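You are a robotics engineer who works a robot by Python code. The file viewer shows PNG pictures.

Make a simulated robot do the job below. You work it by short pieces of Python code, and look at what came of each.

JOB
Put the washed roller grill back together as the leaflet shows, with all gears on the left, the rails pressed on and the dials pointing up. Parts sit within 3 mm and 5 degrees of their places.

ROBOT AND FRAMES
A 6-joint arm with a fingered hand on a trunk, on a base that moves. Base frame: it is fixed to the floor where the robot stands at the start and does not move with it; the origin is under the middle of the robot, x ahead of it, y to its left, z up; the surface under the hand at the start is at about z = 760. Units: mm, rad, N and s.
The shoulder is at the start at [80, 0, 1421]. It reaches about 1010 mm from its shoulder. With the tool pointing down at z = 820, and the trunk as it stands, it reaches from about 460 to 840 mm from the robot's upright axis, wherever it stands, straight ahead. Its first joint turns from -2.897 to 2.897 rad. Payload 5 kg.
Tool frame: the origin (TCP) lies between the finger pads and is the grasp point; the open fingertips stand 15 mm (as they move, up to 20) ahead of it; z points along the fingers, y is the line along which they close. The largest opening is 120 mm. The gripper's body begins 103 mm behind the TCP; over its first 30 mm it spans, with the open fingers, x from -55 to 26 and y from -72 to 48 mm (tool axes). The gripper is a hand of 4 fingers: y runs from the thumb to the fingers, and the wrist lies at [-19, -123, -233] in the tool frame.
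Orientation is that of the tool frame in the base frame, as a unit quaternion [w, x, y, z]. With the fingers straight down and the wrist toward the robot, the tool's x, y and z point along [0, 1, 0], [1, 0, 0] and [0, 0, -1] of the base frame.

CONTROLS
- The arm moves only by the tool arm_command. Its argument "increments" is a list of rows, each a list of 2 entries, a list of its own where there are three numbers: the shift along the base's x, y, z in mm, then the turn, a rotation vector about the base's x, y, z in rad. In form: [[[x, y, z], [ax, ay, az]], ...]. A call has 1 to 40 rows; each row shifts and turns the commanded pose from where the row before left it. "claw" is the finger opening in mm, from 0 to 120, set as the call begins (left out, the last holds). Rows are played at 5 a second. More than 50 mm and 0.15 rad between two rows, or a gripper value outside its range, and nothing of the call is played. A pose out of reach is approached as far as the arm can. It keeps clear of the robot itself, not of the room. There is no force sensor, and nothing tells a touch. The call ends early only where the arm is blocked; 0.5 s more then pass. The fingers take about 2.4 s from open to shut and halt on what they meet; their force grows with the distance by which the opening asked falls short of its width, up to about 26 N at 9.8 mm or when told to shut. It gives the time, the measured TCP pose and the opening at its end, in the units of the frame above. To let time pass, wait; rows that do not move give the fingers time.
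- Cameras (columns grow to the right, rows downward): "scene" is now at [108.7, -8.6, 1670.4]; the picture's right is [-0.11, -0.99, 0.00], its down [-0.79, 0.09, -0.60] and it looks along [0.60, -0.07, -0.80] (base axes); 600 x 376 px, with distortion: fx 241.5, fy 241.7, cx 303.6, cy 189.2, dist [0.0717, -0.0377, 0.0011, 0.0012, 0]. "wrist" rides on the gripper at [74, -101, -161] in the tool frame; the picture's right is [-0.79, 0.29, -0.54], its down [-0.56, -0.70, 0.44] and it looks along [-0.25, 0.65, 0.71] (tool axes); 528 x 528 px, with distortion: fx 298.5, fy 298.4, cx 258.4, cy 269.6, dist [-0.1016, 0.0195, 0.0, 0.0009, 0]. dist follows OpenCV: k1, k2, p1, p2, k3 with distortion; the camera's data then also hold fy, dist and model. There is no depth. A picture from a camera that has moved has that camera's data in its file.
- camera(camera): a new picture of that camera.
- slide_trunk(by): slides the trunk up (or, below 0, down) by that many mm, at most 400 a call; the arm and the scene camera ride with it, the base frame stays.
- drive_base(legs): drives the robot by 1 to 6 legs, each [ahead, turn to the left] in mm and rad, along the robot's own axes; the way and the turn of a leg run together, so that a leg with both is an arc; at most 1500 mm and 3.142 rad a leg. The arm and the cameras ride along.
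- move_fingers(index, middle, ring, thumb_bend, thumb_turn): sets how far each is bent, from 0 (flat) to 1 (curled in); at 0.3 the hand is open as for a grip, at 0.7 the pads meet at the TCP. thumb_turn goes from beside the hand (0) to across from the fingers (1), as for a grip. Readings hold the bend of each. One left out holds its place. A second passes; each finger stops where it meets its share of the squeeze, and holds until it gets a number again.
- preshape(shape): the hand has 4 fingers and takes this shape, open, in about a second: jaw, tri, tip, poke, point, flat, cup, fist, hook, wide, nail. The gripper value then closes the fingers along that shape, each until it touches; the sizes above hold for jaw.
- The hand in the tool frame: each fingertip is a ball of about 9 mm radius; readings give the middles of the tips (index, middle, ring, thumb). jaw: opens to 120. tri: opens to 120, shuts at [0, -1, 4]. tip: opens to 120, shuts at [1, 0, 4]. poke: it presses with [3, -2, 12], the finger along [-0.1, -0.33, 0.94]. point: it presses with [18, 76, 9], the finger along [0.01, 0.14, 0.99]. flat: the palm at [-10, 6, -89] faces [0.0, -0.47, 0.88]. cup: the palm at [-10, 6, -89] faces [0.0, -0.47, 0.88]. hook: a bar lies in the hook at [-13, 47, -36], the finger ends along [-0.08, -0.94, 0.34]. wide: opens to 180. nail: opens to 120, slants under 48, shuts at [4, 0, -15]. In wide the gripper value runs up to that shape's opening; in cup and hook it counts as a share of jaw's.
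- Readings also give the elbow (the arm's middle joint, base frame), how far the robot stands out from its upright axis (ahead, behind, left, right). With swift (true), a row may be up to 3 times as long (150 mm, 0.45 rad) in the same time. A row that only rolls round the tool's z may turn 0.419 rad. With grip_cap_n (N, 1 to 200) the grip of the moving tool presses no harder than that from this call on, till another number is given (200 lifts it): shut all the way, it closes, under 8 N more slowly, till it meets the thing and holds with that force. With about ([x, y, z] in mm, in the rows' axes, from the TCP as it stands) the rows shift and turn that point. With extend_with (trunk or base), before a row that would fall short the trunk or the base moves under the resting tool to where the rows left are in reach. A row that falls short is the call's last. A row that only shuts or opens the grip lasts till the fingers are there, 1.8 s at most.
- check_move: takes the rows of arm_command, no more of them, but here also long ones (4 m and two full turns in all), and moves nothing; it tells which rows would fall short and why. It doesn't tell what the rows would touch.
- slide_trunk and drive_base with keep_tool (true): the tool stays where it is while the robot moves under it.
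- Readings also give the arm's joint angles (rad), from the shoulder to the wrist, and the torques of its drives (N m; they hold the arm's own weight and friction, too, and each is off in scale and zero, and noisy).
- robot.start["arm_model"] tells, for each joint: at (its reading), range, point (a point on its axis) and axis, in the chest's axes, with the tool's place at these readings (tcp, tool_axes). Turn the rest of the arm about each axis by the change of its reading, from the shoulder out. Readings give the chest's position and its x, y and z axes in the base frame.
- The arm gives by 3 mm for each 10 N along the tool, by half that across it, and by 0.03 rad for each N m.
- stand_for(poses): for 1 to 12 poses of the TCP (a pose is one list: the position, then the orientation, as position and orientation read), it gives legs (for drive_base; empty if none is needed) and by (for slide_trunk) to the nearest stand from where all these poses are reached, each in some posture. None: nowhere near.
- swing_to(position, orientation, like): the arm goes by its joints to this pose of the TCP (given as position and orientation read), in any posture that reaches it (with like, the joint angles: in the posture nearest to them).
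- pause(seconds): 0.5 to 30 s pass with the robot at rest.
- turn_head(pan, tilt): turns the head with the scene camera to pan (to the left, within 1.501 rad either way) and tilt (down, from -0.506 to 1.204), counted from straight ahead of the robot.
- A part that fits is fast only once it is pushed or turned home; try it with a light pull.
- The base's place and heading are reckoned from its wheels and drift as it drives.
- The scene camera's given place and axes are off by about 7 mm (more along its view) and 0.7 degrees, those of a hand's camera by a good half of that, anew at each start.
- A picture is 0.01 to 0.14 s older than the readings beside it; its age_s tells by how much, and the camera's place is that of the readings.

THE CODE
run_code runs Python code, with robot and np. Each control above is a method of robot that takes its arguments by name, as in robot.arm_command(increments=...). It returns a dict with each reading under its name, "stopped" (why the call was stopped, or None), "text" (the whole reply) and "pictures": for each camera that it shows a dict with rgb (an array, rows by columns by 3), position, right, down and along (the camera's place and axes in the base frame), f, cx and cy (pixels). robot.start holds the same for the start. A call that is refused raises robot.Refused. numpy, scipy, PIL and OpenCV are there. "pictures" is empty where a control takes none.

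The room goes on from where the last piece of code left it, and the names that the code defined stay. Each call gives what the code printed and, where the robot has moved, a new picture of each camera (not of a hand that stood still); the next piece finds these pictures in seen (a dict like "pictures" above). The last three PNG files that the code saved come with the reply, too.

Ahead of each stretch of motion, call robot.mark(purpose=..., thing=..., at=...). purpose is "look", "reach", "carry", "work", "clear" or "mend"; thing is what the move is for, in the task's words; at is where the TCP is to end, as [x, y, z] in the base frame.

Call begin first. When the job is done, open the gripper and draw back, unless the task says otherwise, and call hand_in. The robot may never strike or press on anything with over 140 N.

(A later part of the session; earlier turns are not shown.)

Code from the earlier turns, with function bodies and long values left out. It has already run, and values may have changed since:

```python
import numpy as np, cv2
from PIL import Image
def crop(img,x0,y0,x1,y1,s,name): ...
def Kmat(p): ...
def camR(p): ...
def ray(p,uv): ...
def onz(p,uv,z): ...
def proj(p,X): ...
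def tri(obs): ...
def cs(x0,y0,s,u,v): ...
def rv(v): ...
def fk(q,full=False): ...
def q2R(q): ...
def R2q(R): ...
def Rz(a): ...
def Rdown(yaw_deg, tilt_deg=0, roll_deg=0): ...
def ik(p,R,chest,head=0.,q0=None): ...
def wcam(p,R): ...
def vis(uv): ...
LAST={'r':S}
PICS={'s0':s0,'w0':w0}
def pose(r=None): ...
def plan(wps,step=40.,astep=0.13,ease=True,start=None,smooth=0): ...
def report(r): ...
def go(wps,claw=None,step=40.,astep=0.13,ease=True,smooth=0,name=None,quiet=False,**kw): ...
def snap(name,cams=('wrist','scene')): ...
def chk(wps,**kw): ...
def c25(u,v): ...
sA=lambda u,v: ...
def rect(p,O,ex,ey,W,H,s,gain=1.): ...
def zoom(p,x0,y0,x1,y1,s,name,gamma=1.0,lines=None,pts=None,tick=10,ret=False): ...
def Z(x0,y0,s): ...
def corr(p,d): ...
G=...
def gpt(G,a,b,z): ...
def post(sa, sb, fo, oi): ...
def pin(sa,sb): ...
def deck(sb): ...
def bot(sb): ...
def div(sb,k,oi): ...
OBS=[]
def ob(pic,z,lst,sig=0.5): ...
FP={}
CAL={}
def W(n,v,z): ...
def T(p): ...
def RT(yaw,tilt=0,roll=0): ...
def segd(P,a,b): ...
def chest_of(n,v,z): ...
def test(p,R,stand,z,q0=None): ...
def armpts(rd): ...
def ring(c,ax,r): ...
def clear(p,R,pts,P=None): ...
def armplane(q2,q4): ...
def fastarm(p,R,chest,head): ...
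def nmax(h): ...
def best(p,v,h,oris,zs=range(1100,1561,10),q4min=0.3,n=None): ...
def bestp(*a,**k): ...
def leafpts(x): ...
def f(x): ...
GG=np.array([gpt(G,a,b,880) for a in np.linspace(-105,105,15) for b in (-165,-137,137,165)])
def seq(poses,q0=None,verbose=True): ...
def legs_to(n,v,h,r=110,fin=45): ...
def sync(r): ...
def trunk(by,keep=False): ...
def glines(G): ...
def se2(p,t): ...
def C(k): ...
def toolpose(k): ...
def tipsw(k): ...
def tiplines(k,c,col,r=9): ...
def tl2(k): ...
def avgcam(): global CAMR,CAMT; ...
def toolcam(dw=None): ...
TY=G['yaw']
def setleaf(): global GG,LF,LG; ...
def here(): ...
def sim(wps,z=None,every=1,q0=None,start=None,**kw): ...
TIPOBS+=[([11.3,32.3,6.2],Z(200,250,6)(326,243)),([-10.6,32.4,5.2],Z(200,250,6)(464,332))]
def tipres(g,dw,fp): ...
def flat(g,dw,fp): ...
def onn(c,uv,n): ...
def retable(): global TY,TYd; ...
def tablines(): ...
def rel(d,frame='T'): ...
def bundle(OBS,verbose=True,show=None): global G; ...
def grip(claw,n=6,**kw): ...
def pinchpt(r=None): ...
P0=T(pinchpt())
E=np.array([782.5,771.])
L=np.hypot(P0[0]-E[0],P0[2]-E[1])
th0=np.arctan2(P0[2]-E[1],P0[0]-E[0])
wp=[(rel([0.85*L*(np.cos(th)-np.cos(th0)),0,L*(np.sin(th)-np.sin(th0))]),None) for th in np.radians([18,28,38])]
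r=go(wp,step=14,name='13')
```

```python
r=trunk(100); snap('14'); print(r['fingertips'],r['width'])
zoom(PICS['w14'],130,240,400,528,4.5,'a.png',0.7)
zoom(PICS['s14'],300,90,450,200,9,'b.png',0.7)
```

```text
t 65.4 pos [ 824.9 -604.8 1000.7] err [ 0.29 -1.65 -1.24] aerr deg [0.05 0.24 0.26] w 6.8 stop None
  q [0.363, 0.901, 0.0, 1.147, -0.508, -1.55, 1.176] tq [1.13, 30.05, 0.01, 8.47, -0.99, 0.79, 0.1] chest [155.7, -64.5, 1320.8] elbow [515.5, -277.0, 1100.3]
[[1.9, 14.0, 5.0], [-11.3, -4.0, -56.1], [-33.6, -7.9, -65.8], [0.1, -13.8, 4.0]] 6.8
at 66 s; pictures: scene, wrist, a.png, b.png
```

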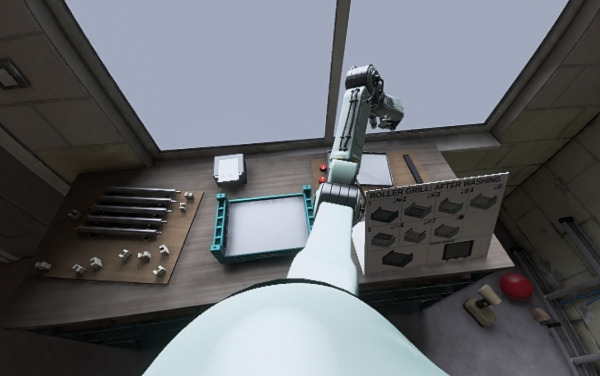

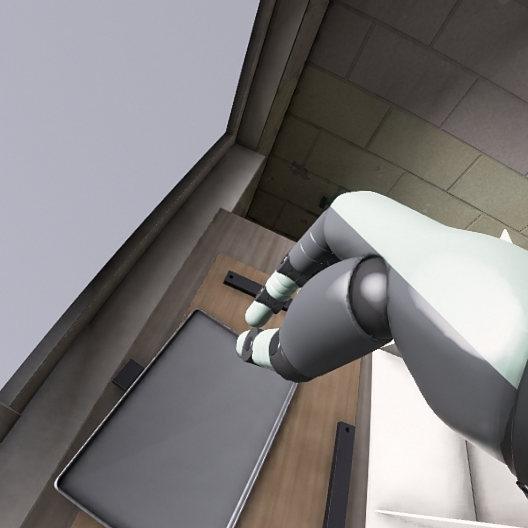

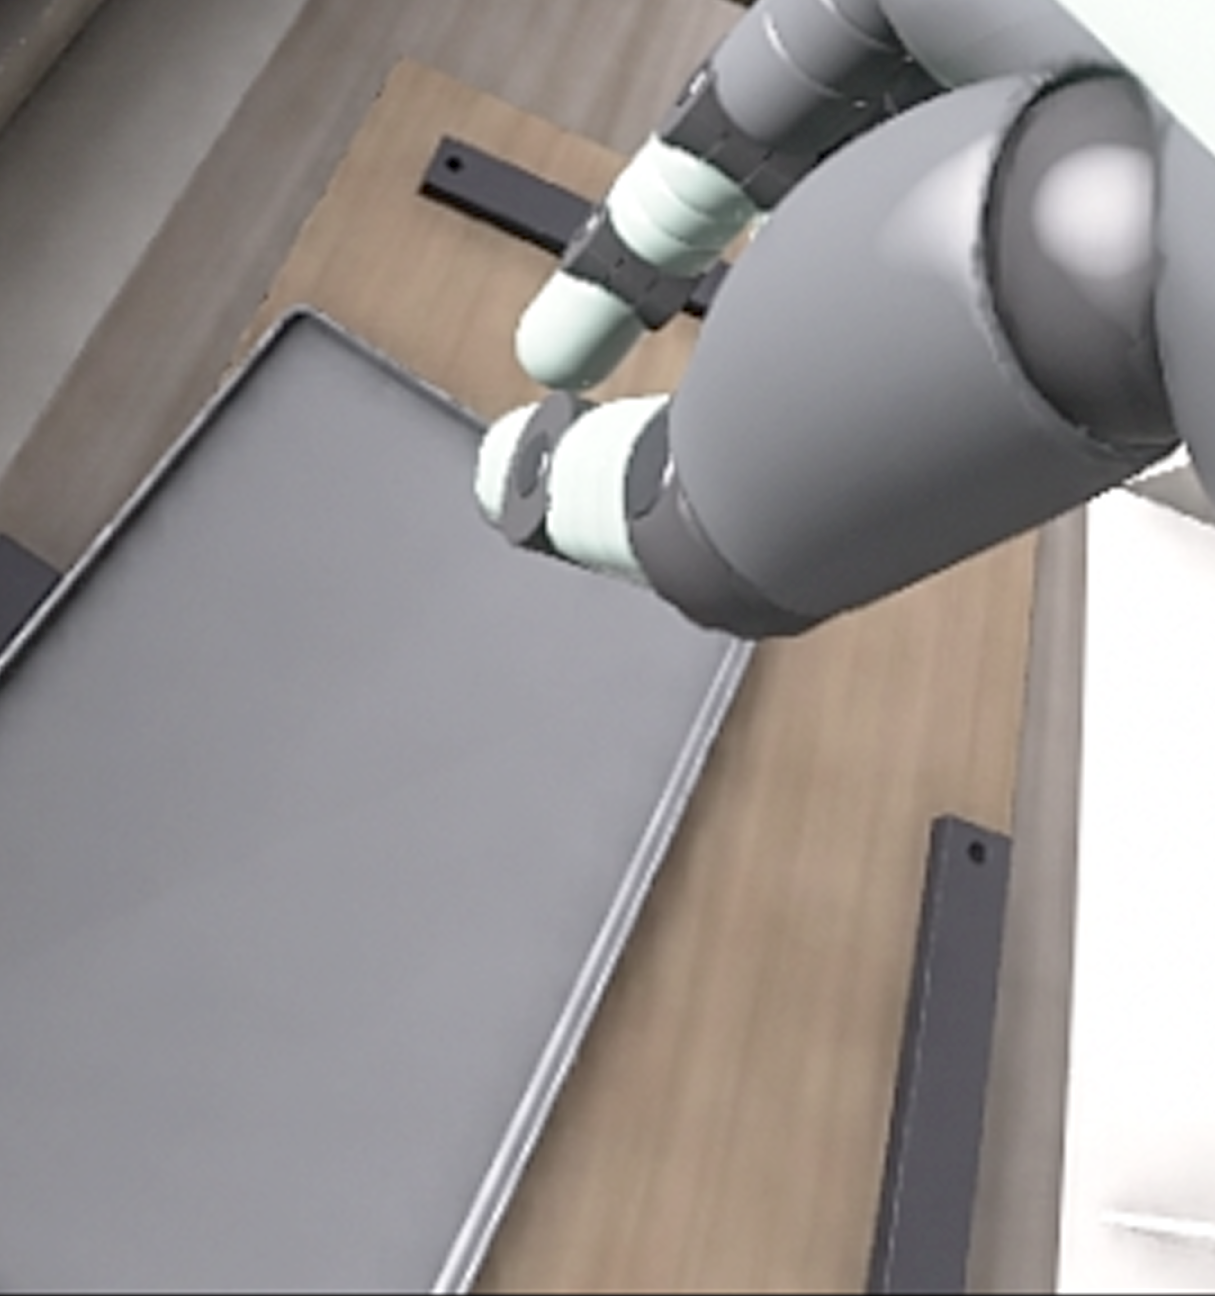

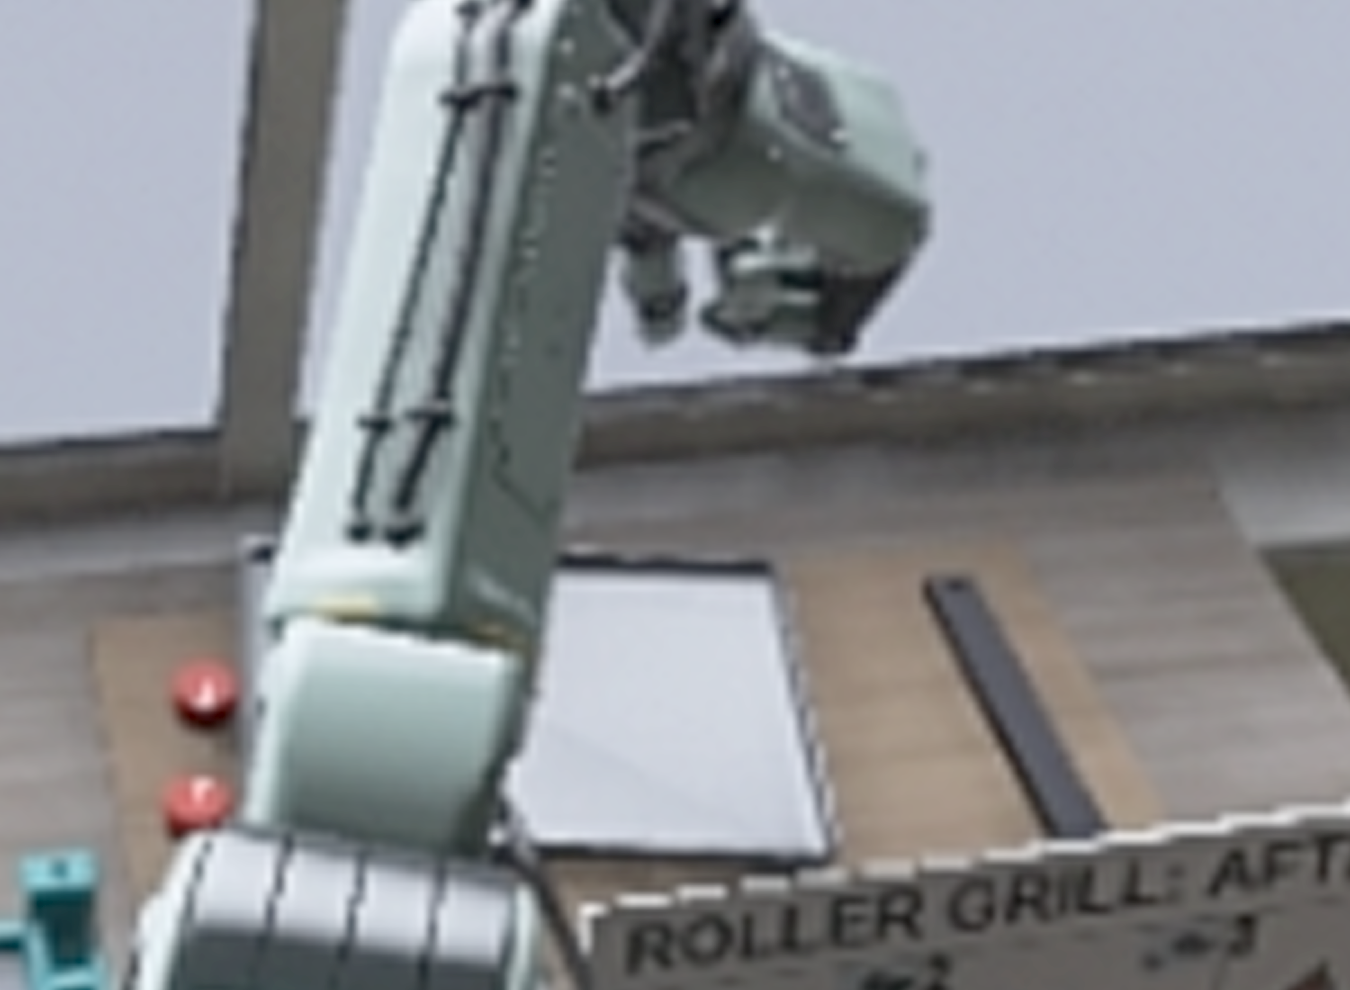

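```python
snap('15')
zoom(PICS['w15'],30,280,330,528,5,'a.png',0.7,pts=[FP[k] for k in ('dialA','matR_BR','rail1_holeR','rail2_holeB')])
zoom(PICS['s15'],305,135,425,205,12,'b.png',0.7)
```

```text
at 66 s; pictures: a.png, b.png
```

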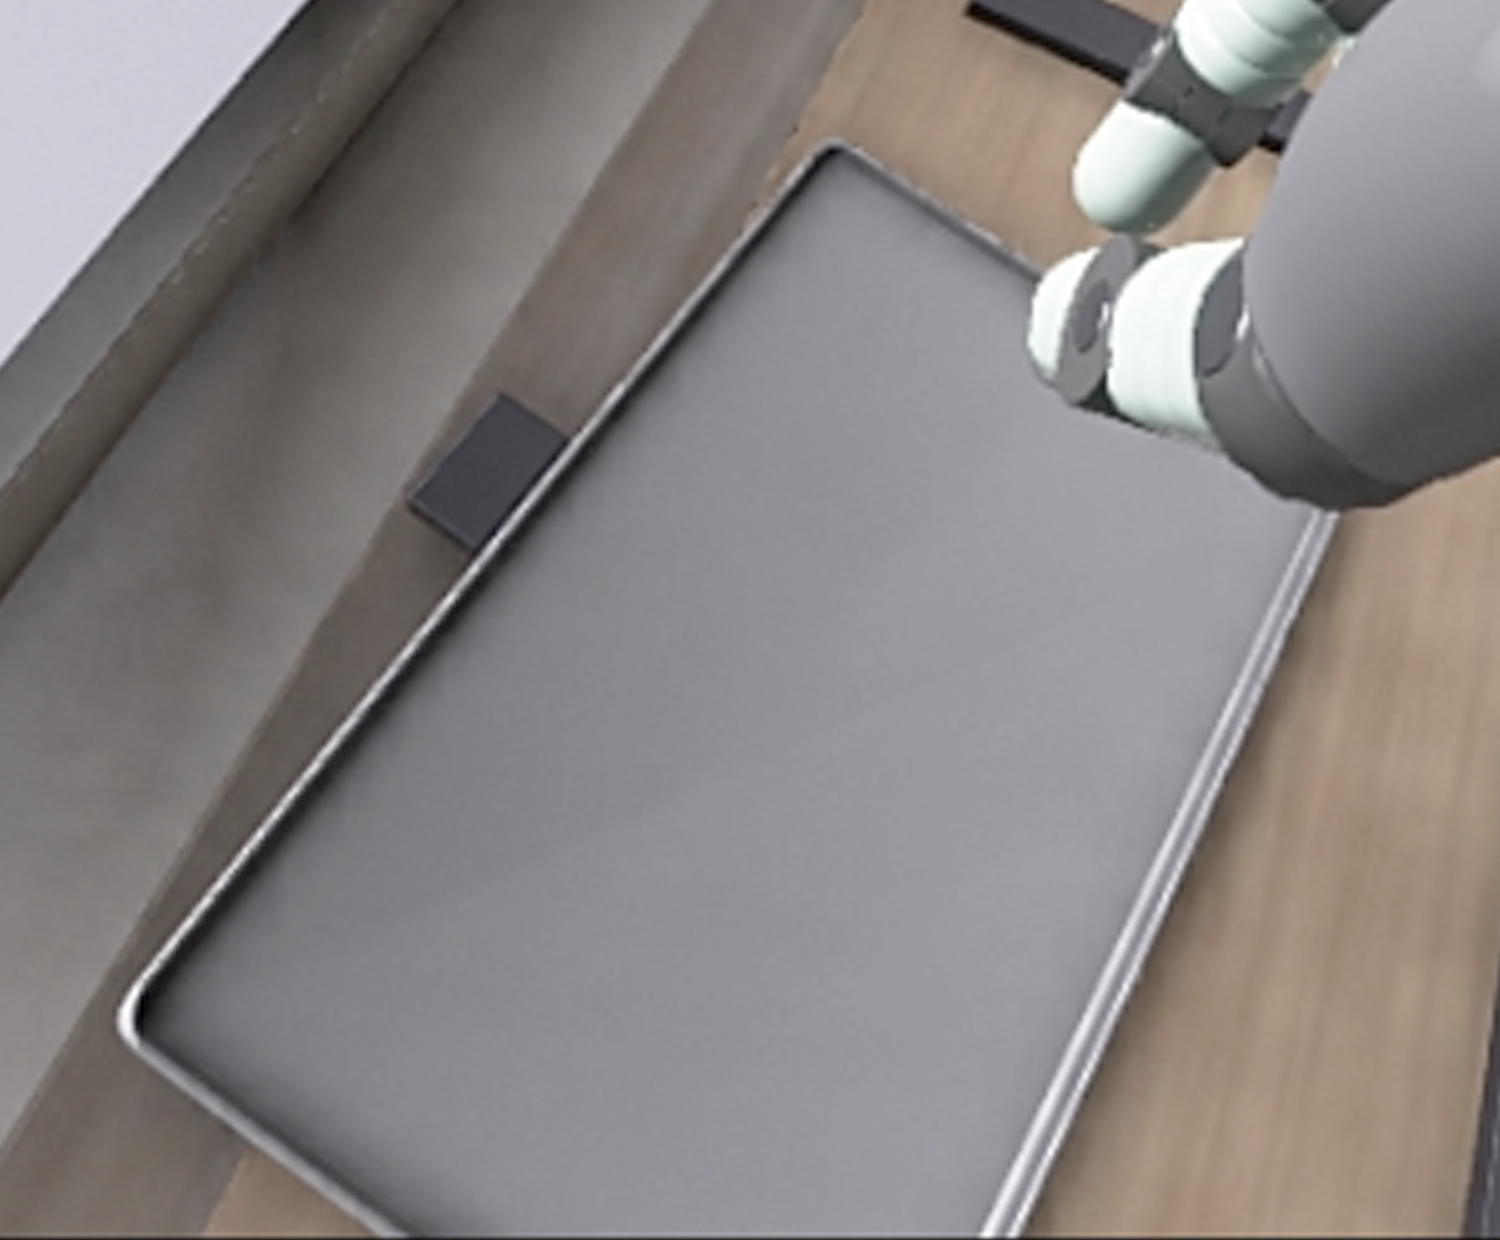

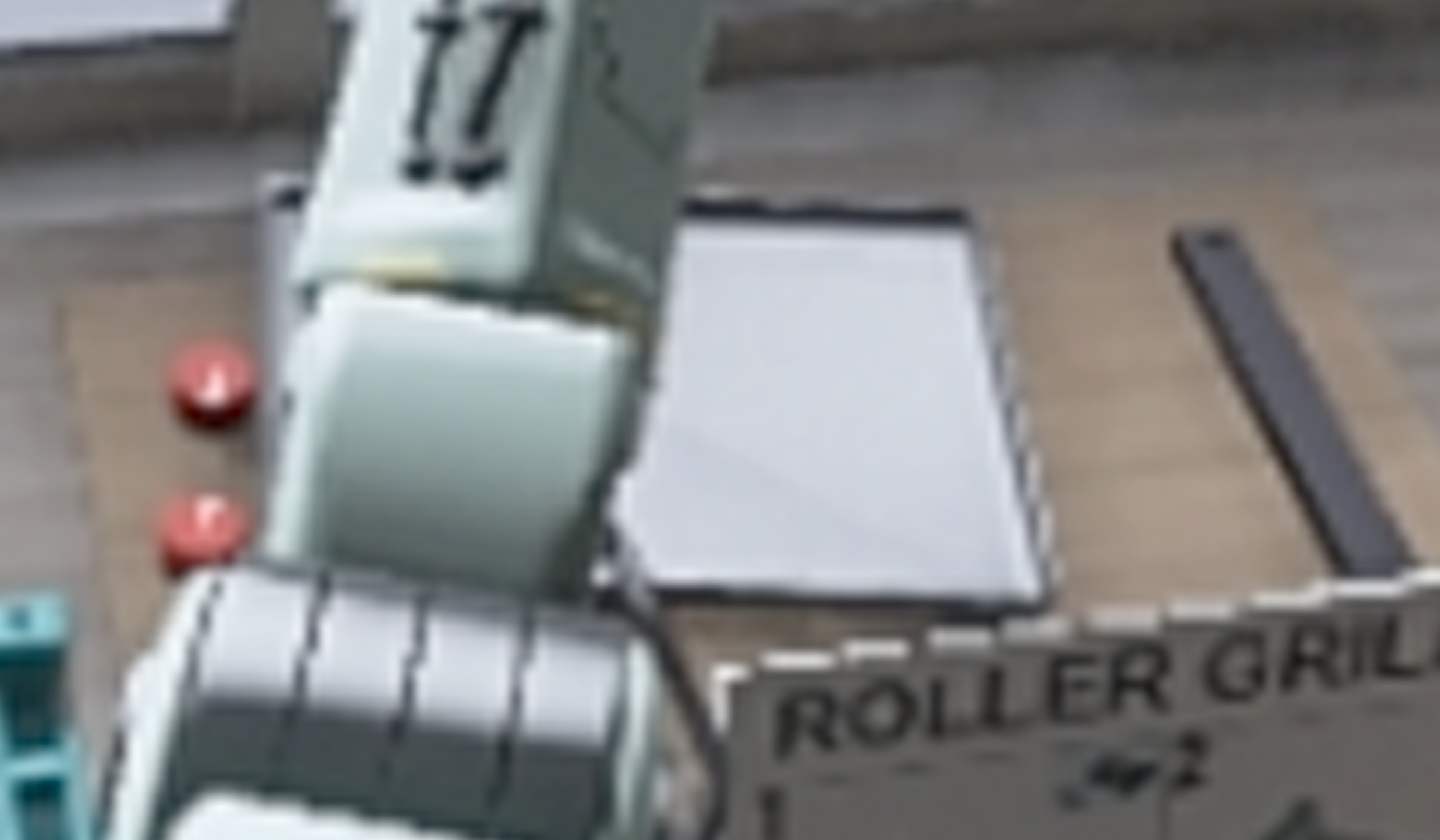

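```python
c=C('w15'); z=Z(30,280,5); zr=FP['tray_BL'][2]; print(zr,FP['matR_BL'])
q=T(onz(c,[z(835,133),z(112,1025),z(503,392),z(406,497),z(1338,520),z(1020,1238)],zr)); print(q, np.linalg.norm(q[0]-q[1]), np.degrees(np.arctan2(*(q[1]-q[0])[[0,1]])))
print('table back edge',T(onz(c,[z(0,1150),z(400,505),z(700,0)],765)))
cS=C('s15'); z2=Z(305,135,12)
print(T(onz(cS,[z2(262,180),z2(972,205),z2(1055,595)],zr)),'dials',T(onz(cS,[z2(213,372),z2(205,522)],FP['dialA'][2])),T(FP['dialA']),T(FP['dialB']))
for k in ('w9','w10','w11','w12','w13','w14'): print(k,PICS[k]['rd']['joint torques'],PICS[k]['rd']['width'])
Image.fromarray(np.hstack([zoom(PICS[k],215,275,305,395,6,'',0.6,ret=True) for k in('w11','w12','w13')])).save('a.png')
```

```text
783.3755246726079 [ 959.29 -400.64  770.53]
[[1018.48 -500.33  783.38]
 [1065.3  -237.18  783.38]
 [1063.23 -389.59  783.38]
 [1070.31 -356.25  783.38]
 [ 837.53 -450.8   783.38]
 [ 870.44 -264.29  783.38]] 267.27358866040476 10.088985834004795
table back edge [[1075.94 -209.11  765.  ]
 [1074.82 -357.66  765.  ]
 [1080.12 -534.85  765.  ]]
[[1066.27 -234.28  783.38]
 [1019.48 -496.68  783.38]
 [ 835.92 -465.56  783.38]] dials [[ 966.06 -198.39  789.09]
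 [ 897.51 -184.23  789.09]] [ 964.52 -198.32  789.09] [ 892.83 -189.49  789.32]
w9 [0.68, 32.11, 0.15, 9.55, -1.29, 0.81, 0.15] 52.1
w10 [1.13, 25.58, 0.19, 5.65, -0.62, 0.33, -0.04] 52.2
w11 [1.41, 28.42, -0.47, 7.41, -1.21, 0.37, 0.03] 32.5
w12 [1.55, 31.9, -0.34, 10.3, -1.28, 0.92, 0.07] 32.0
w13 [0.95, 31.9, -0.22, 9.76, -1.12, 1.01, 0.13] 31.4
w14 [1.13, 30.05, 0.01, 8.47, -0.99, 0.79, 0.1] 6.8
at 66 s; pictures: a.png
```

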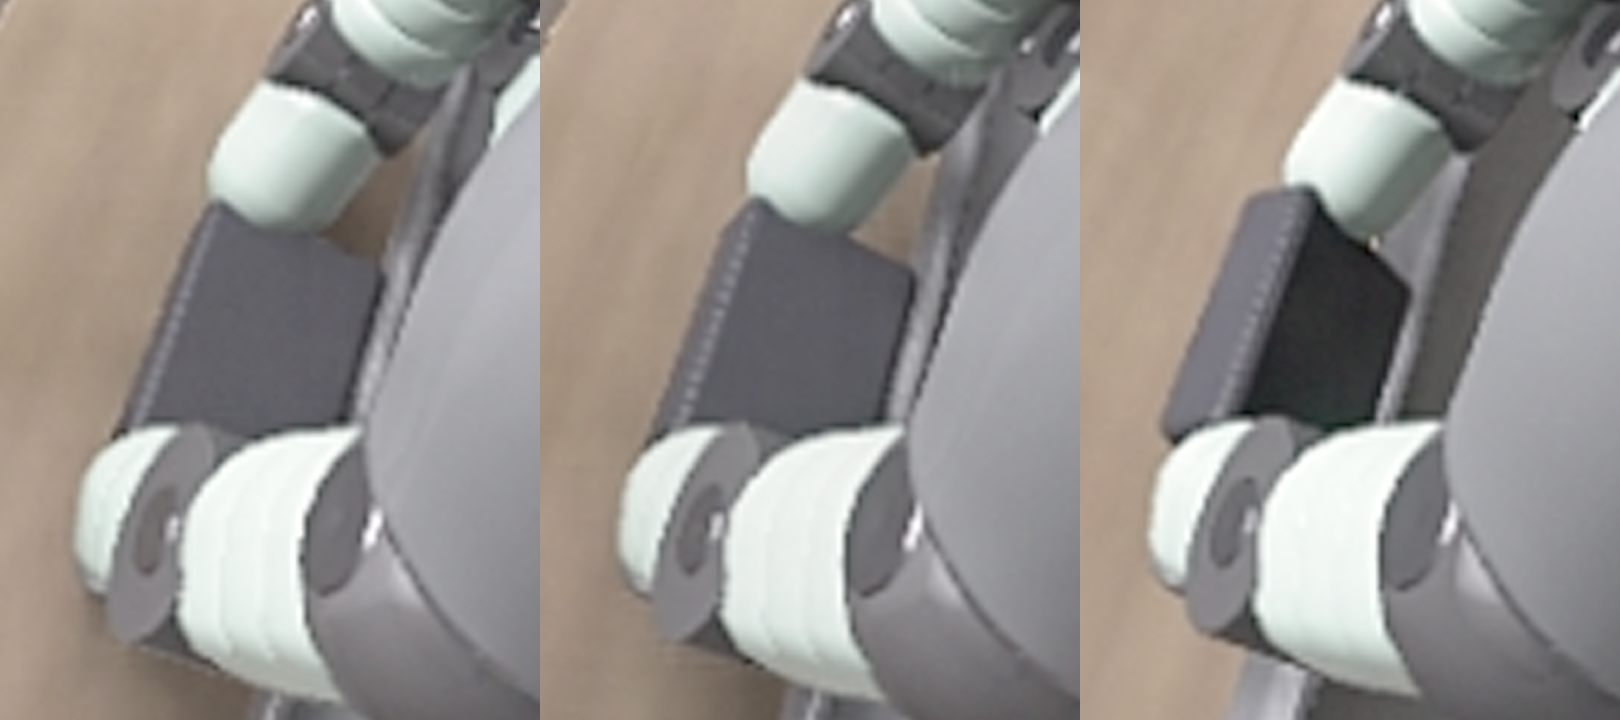

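```python
EXTRA=[flat,tipres]; TIPOBS.pop(); bundle(OBS,verbose=False); retable(); print(CAL['w'],FP['matR_BL'],G)
zoom(PICS['w1'],0,95,135,125,11,'a.png',0.8)
zoom(PICS['w3'],25,320,125,395,14,'b.png',0.8)
zoom(PICS['w8'],195,395,260,460,16,'c.png',0.9)
```

```text
TY -14.408772965660015 grill [698.13  43.67   0.  ] chest [ 166.85  -23.73 1320.8 ]
[ 0.09 -1.34 -7.89 -0.   -0.    0.01] [ 960.45 -403.35  764.65] {'gx': np.float64(687.0408217304201), 'gy': np.float64(-131.42147291052763), 'yaw': np.float64(-0.2514805294231151), 'z0': np.float64(766.5778849143227), 'A': np.float64(104.36693124802811), 'Bo': np.float64(164.68788020320923), 'Bi': np.float64(137.2855262104806), 'PL': np.float64(18.116611565357672), 'zp': np.float64(876.399838209865), 'zpin': np.float64(883.7340691395041), 'zd': np.float64(818.7517542984439), 'zw': np.float64(860.5538651709942), 'pitch': np.float64(36.0736257223829), 'pa': np.float64(29.17155055825431), 'pb': np.float64(15.427119786043209)}
at 66 s; pictures: a.png, b.png, c.png
```

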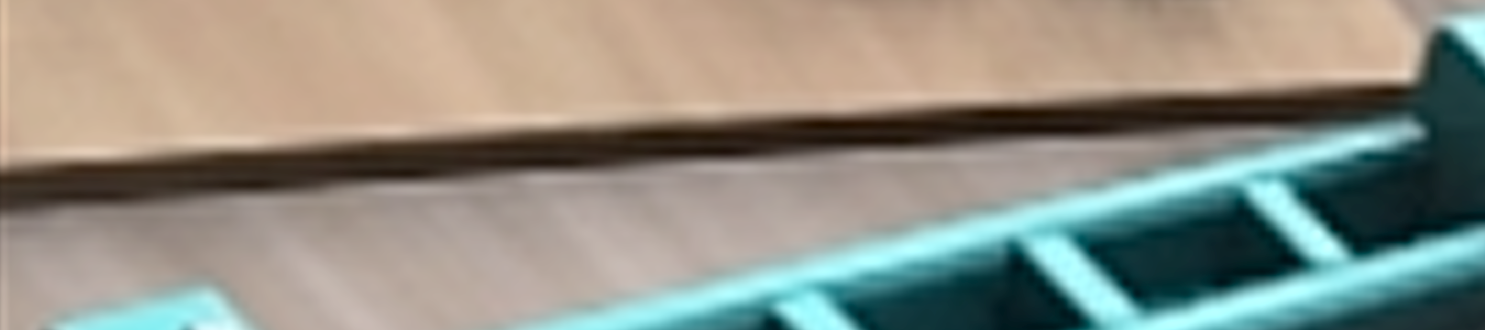

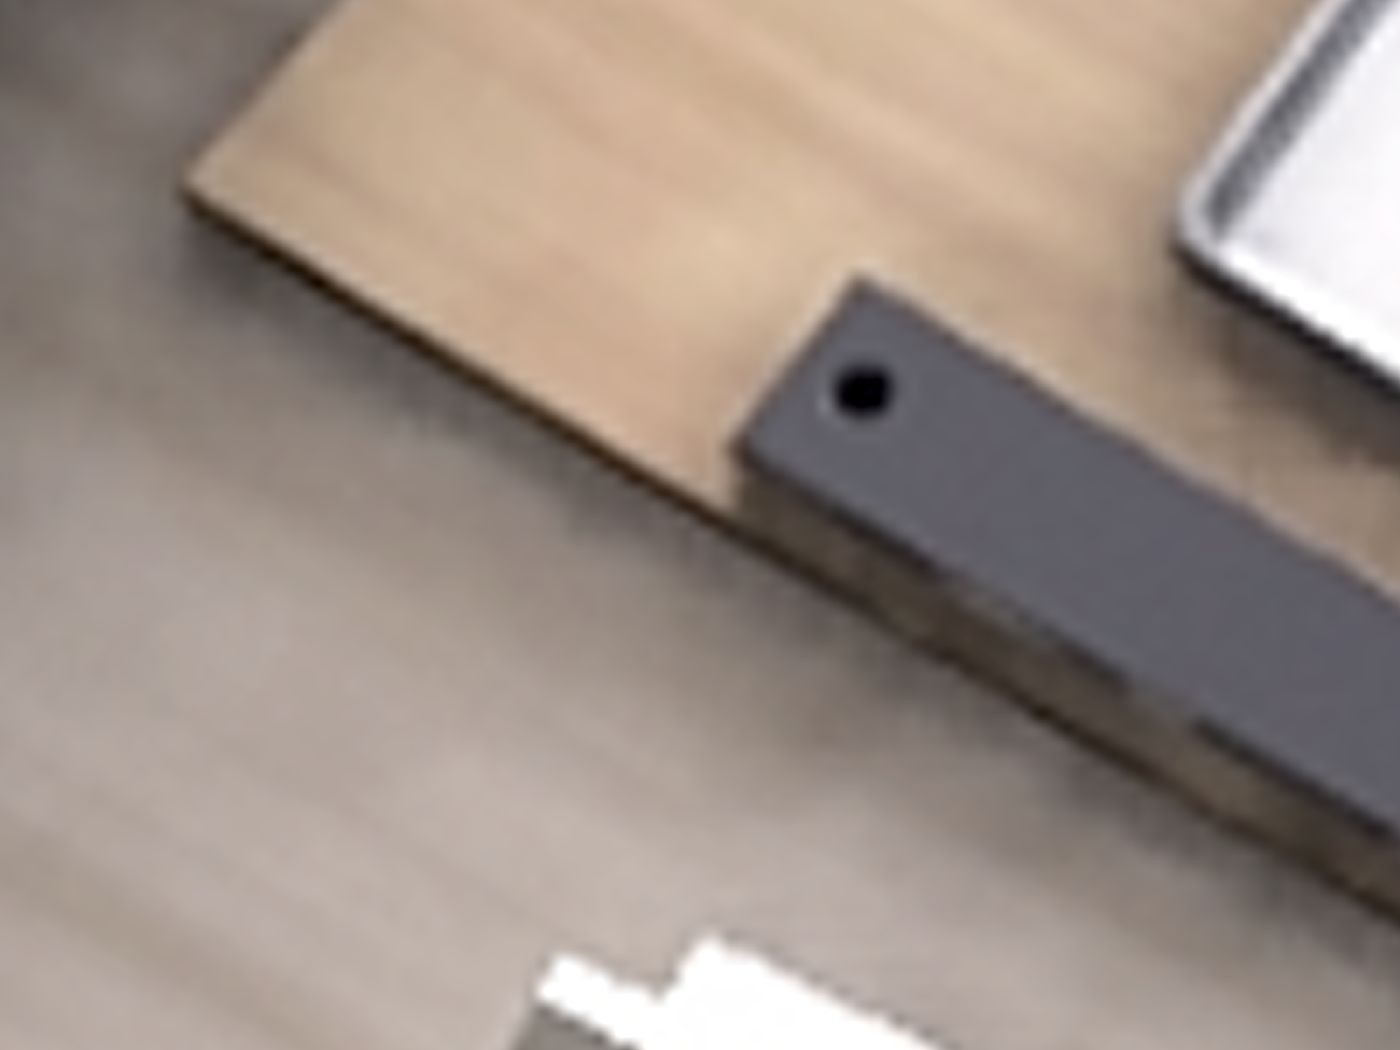

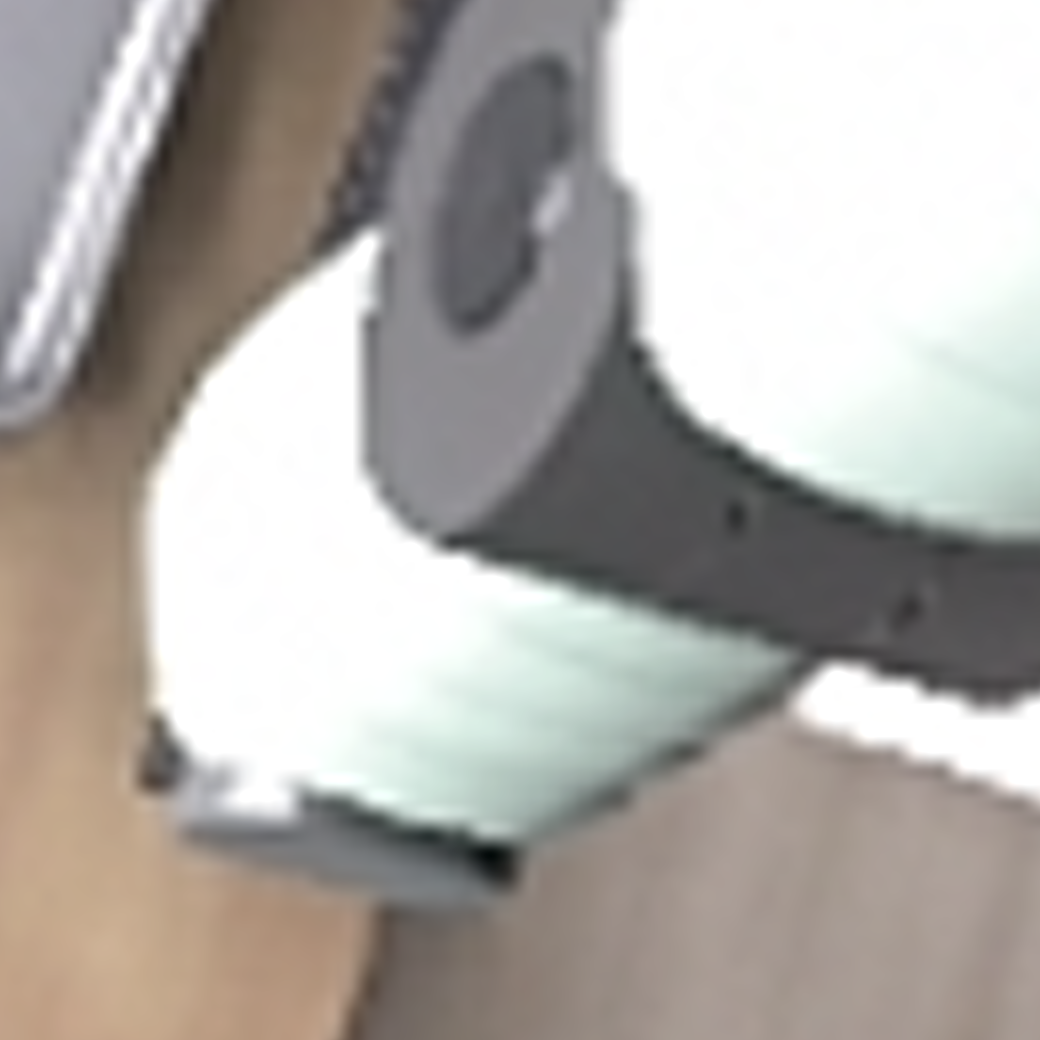

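```python
def thick(c,top,botpx,z):
    P=onz(c,[top],z)[0]; hs=np.linspace(0,12,121); uv=proj(c,[P-[0,0,h] for h in hs]); return P,hs,uv
c=C('w1'); z=Z(0,95,11)
A,B=onz(c,[z(100,165),z(1300,92)],764.6); 
for u,v in ((100,203),(600,172),(1200,133)):
    d=ray(c,z(u,v))[0]; nn=np.cross(B-A,[0,0,1]); t=(A-c['position'])@nn/(d@nn); print(764.6-(c['position']+t*d)[2])
c=C('w15'); z=Z(30,280,5); zr=777.5
q=T(onz(c,[z(835,133),z(112,1025),z(503,392),z(408,494),z(570,440),z(475,552)],zr)); print(q)
ty=-10.1; tabc=(q[2]+q[3])/2; nd=Rz(np.radians(ty))@[1,0,0]; pc=tabc-9*nd; print('tab end',tabc,'pinch',pc)
c0,h=here()
for roll in (24,28,32):
    R=RT(-90+ty,0,roll); p=W(pc[0],pc[1],774.5)-R@[1.5,0,4]
    for zt in (1110,1130,1150,1170):
        r=fastarm(p,R,np.r_[c0[:2],zt],h)
        print(roll,zt,r and (round(r[0],2),round(r[1],2),[round(clear(p+[0,0,d],R,r[2]+[0,0,d]).min()) for d in (0,30,60)],round(clear(p,R,r[2],GG).min())))
```

```text
6.782073004802214
8.034153682698616
8.084251826552531
[[1018.59 -504.47  777.5 ]
 [1066.07 -239.47  777.5 ]
 [1063.81 -393.    777.5 ]
 [1070.95 -360.27  777.5 ]
 [1042.24 -388.98  777.5 ]
 [1049.08 -354.53  777.5 ]]
tab end [1067.38 -376.64  777.5 ] pinch [1058.52 -375.06  777.5 ]
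24 1110 None
24 1130 None
24 1150 None
24 1170 None
28 1110 (np.float64(0.39), np.float64(1.14), [58, 53, 55], 42)
28 1130 None
28 1150 None
28 1170 None
32 1110 (np.float64(0.6), np.float64(1.16), [62, 59, 54], 14)
32 1130 (np.float64(0.54), np.float64(1.11), [61, 56, 52], 25)
32 1150 (np.float64(0.45), np.float64(1.06), [57, 53, 53], 40)
32 1170 (np.float64(0.28), np.float64(0.96), [52, 54, 62], 66)
at 66 s; pictures: none, as the robot has not moved
```

```python
Rg=RT(-90+ty,0,31); pg=W(pc[0]-0.5,pc[1],773.5)-Rg@[1.0,0,4]; zt=1140; print(T(pg))
robot.mark(purpose='mend',thing='drip tray',at=pg.tolist())
wp=[(pg+[0,0,c0[2]-zt],Rg)]; sim(wp)
go(wp,claw=54,step=25,astep=0.07)
r=trunk(zt+32-LAST['r']['chest position'][2]); snap('16'); print(r['fingertips'],T(r['position']),T(tipsw('w16')))
def boxl(o,yaw,x0,x1,y0,y1,z0,z1,col=(255,0,255),R=None):
    M=Rz(yaw) if R is None else R; P=lambda x,y,z:np.array(o)+M@[x,y,z]
    L=[[P(x0,y0,z),P(x1,y0,z),P(x1,y1,z),P(x0,y1,z),P(x0,y0,z)] for z in(z0,z1)]+[[P(x,y,z0),P(x,y,z1)] for x in(x0,x1) for y in(y0,y1)]
    return [(l,col) for l in L]
def traylines(o,R): # o: middle of the tab's outer bottom edge; x outward along the tab
    return boxl(o,0,-24,0,-17.3,17.3,0,12.6,R=R)+boxl(o,0,-213,-24,-134.5,134.5,0,13,col=(0,255,0),R=R)
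c=C('w16'); zoom(c,130,240,340,430,6.5,'a.png',0.7,lines=traylines(W(tabc[0],tabc[1],764.6),Rz(TY+np.radians(ty)))+tiplines('w16',c,(255,255,0)))
```

```text
[1055.14 -374.55  776.41]
5 rows; max err 0.0 leaf 66 grill 160 elbow z 1102 qmin [ 0.29  0.91  0.45 -0.68 -1.5   1.26] qmax [ 0.35  1.13  1.09 -0.52 -1.08  1.82] end [ 0.29  1.13  0.45 -0.68 -1.08  1.82]
t 67.5 pos [ 928.8 -626.9  957.2] err [ 0.05 -1.57 -0.01] aerr deg [0.04 0.02 0.19] w 52.8 stop None
  q [0.291, 1.152, 0.0, 0.405, -0.681, -1.063, 1.827] tq [1.02, 32.92, -0.26, 9.62, -1.23, 0.63, 0.12] chest [155.4, -64.4, 1320.8] elbow [562.3, -286.0, 1188.4]
t 69.8 pos [ 928.  -626.9  808.1] err [-0.75 -1.57 -0.91] aerr deg [0.06 0.13 0.19] w 52.8 stop None
  q [0.293, 1.148, 0.0, 0.412, -0.677, -1.066, 1.822] tq [0.8, 34.12, -0.66, 9.69, -1.35, 0.75, 0.18] chest [155.2, -64.2, 1172.6] elbow [566.2, -284.4, 1040.2]
[[0.4, 35.8, 4.1], [-11.3, -4.0, -56.1], [-33.6, -7.9, -65.8], [0.1, -36.4, 4.2]] [1054.81 -376.26  808.1 ] [[1051.05 -411.95  804.78]
 [1017.59 -365.7   850.46]
 [ 994.51 -357.7   847.35]
 [1063.28 -340.79  804.55]]
at 70 s; pictures: scene, wrist, a.png
```

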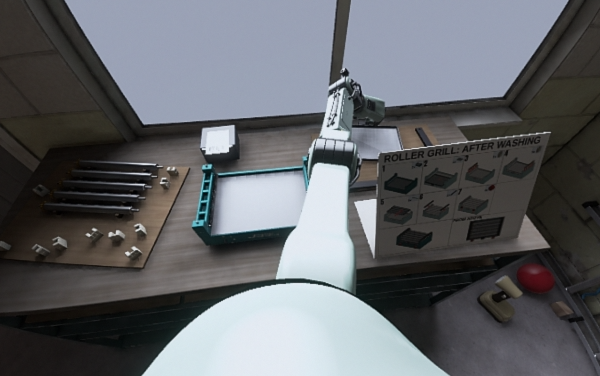

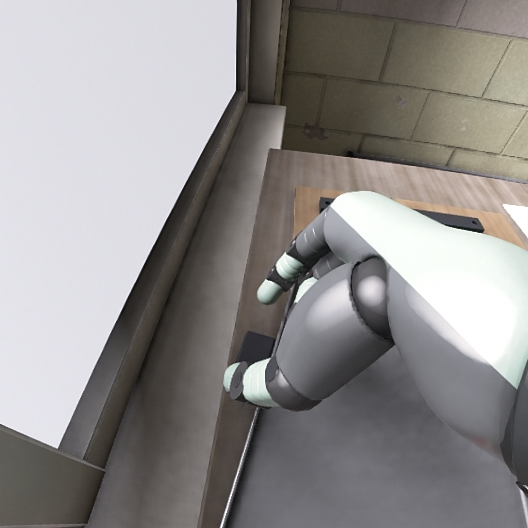

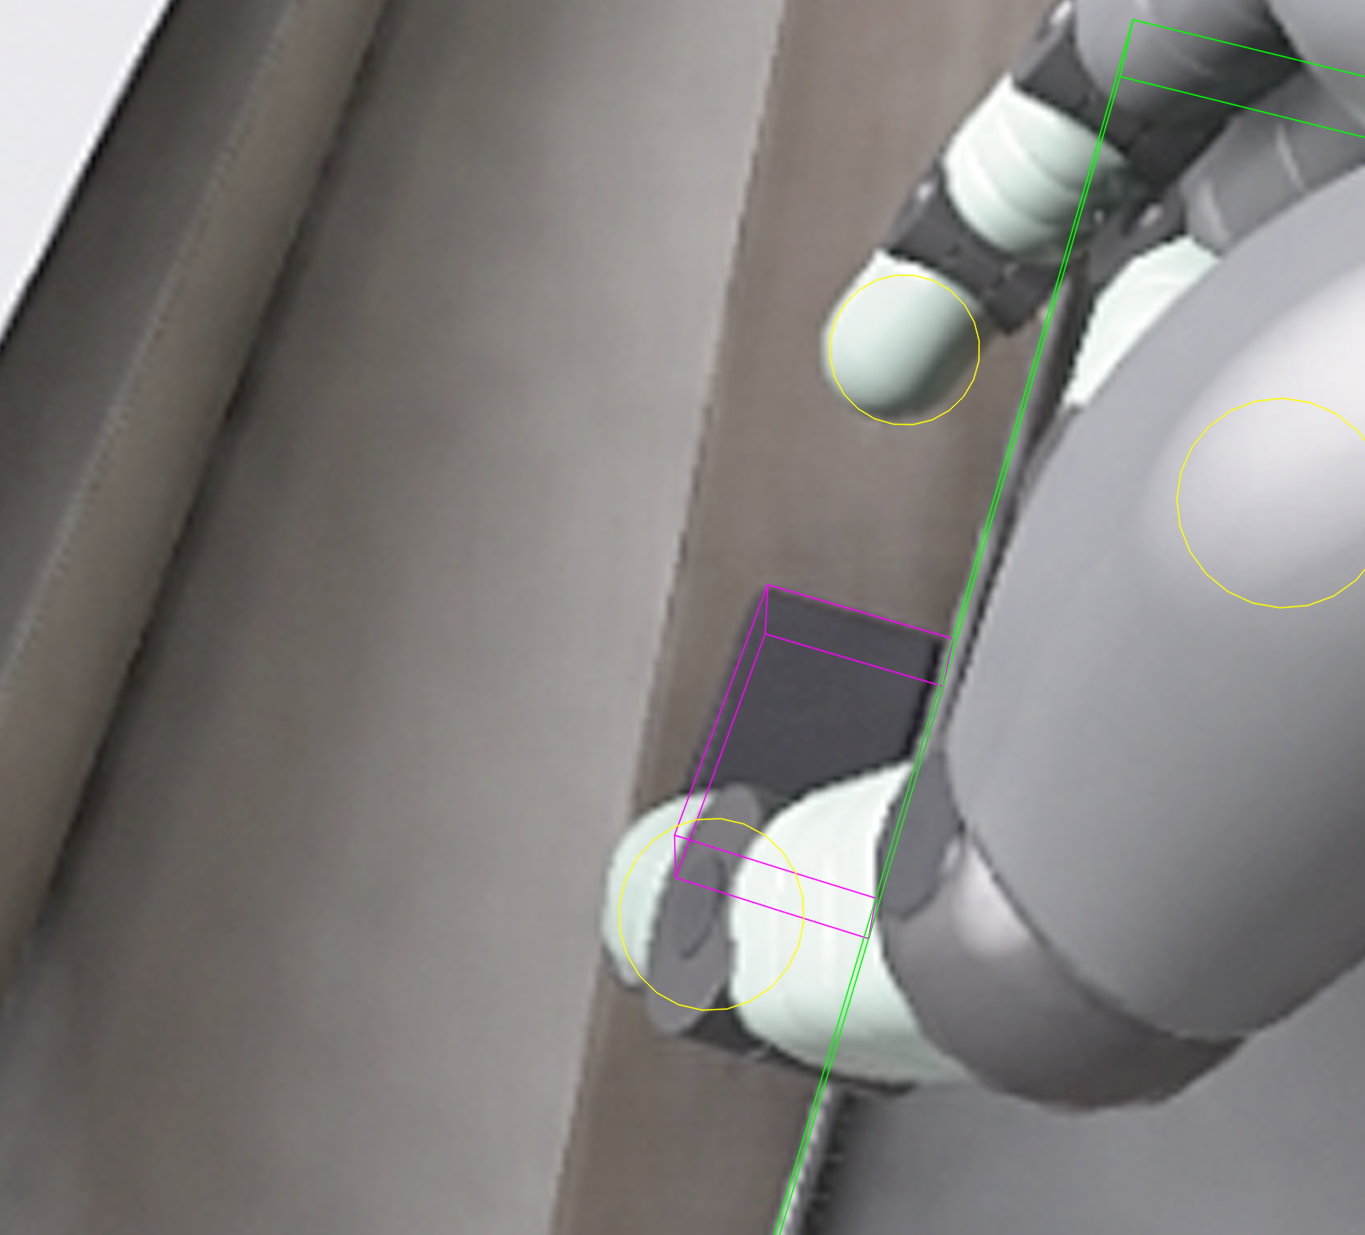

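```python
r=trunk(-31); snap('17'); print(r['fingertips'],T(r['position']),T(tipsw('w17')))
c=C('w17'); zoom(c,170,240,340,430,6.5,'a.png',0.7,lines=traylines(W(tabc[0],tabc[1],764.6),Rz(TY+np.radians(ty)))+tiplines('w17',c,(255,255,0)))
```

```text
t 70.7 pos [ 929.1 -627.1  777.1] err [ 0.35 -1.77  1.39] aerr deg [0.04 0.02 0.19] w 52.8 stop None
  q [0.293, 1.154, 0.0, 0.403, -0.681, -1.063, 1.827] tq [0.87, 32.44, -0.23, 8.75, -1.32, 0.75, 0.16] chest [156.1, -63.4, 1139.3] elbow [565.3, -286.2, 1010.8]
[[0.4, 35.8, 4.1], [-11.3, -4.0, -56.1], [-33.6, -7.9, -65.8], [0.1, -36.4, 4.2]] [1055.92 -376.18  777.1 ] [[1052.18 -411.87  773.77]
 [1018.63 -365.62  819.39]
 [ 995.54 -357.63  816.24]
 [1064.4  -340.71  773.57]]
at 71 s; pictures: scene, wrist, a.png
```

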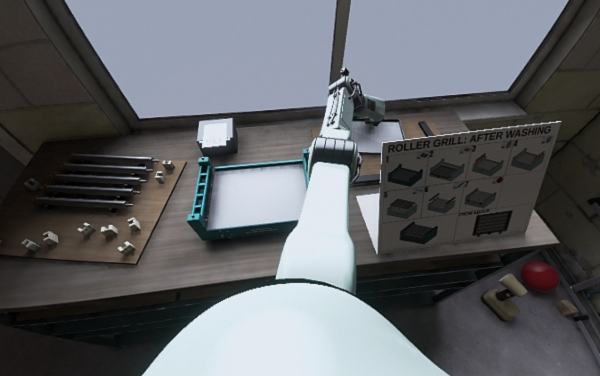

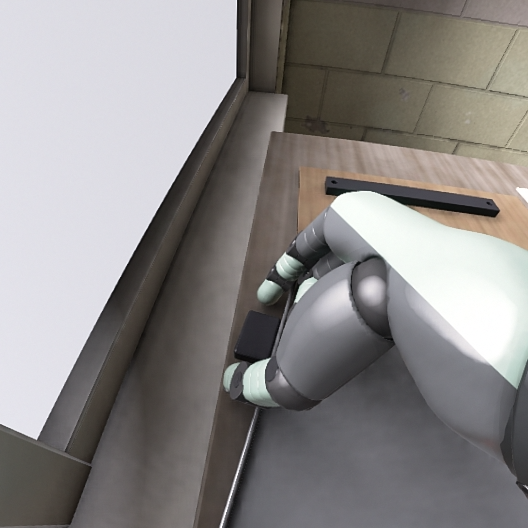

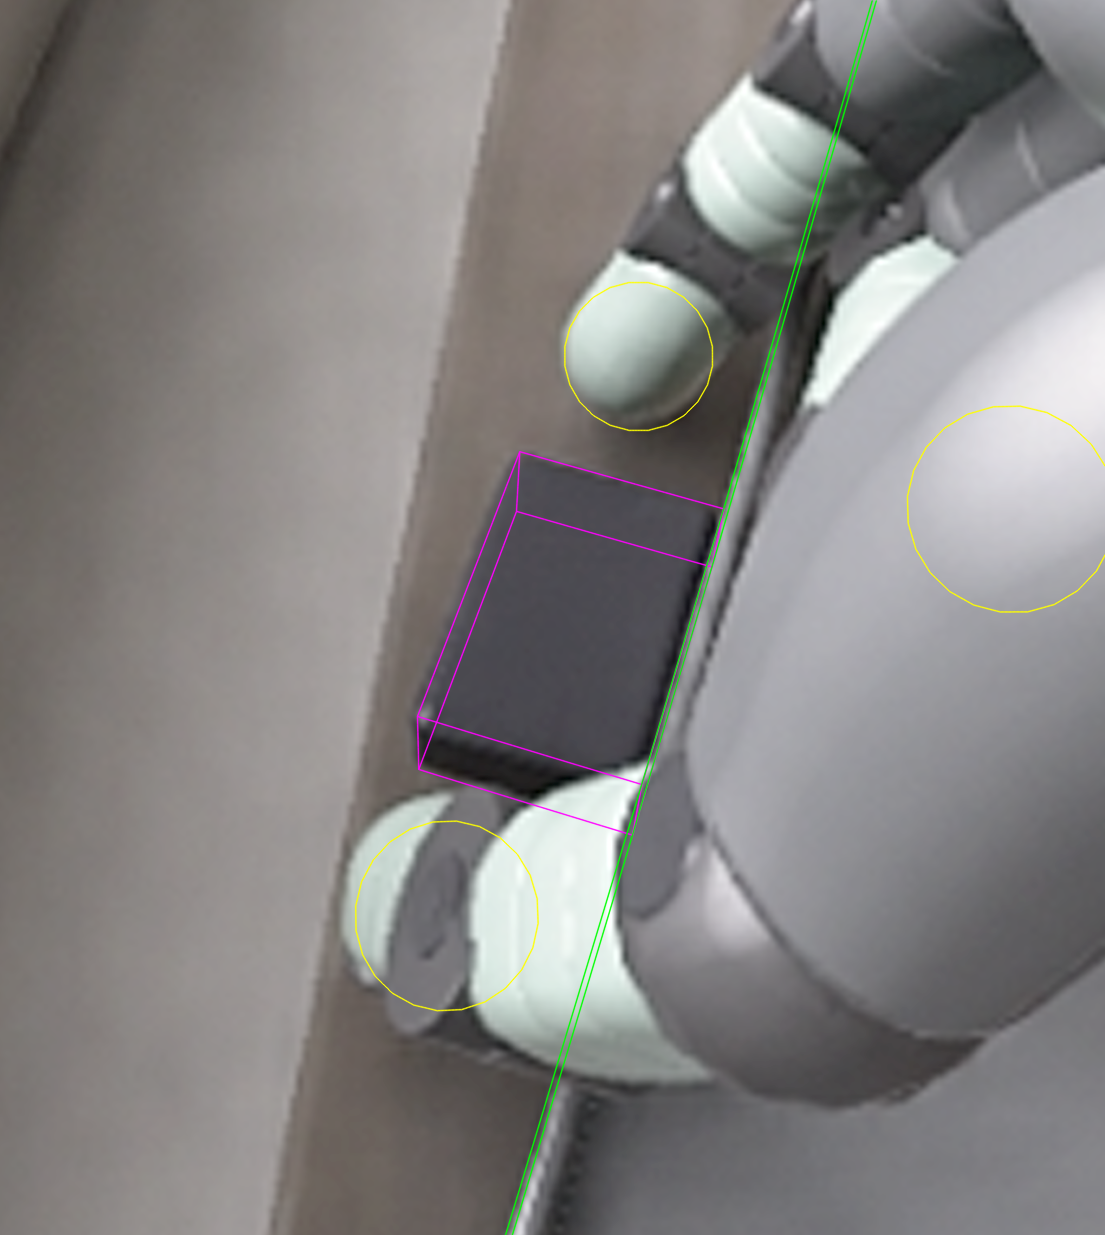

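```python
go([(rel([-0.7,0.5,-1.5]),None)],claw=44,quiet=True)
r=grip(0,1); snap('18',('wrist',)); print(T(tipsw('w18')))
c=C('w18'); zoom(c,170,240,340,430,6.5,'a.png',0.6,lines=traylines(W(tabc[0],tabc[1],764.6),Rz(TY+np.radians(ty)))+tiplines('w18',c,(255,255,0)))
```

```text
t 72.1 pos [ 928.3 -627.3  774.6] err [ 0.1  -2.63  0.39] aerr deg [0.06 0.13 0.19] w 34.6 stop None
  q [0.293, 1.15, 0.0, 0.405, -0.681, -1.063, 1.827] tq [1.1, 32.78, -0.51, 9.54, -1.34, 0.66, 0.1] chest [156.4, -63.5, 1139.4] elbow [563.3, -284.6, 1009.1]
  tips [[2.0, 24.7, 4.1], [-11.0, -3.7, -64.0], [-32.2, -8.1, -72.8], [0.3, -23.9, 3.6]] bend [0.59, 0.98, 0.99, 0.59, 1.0]
[[1054.71 -401.56  772.1 ]
 [1014.19 -365.65  823.9 ]
 [ 992.58 -357.41  820.58]
 [1061.38 -353.39  771.66]]
at 72 s; pictures: scene, wrist, a.png
```

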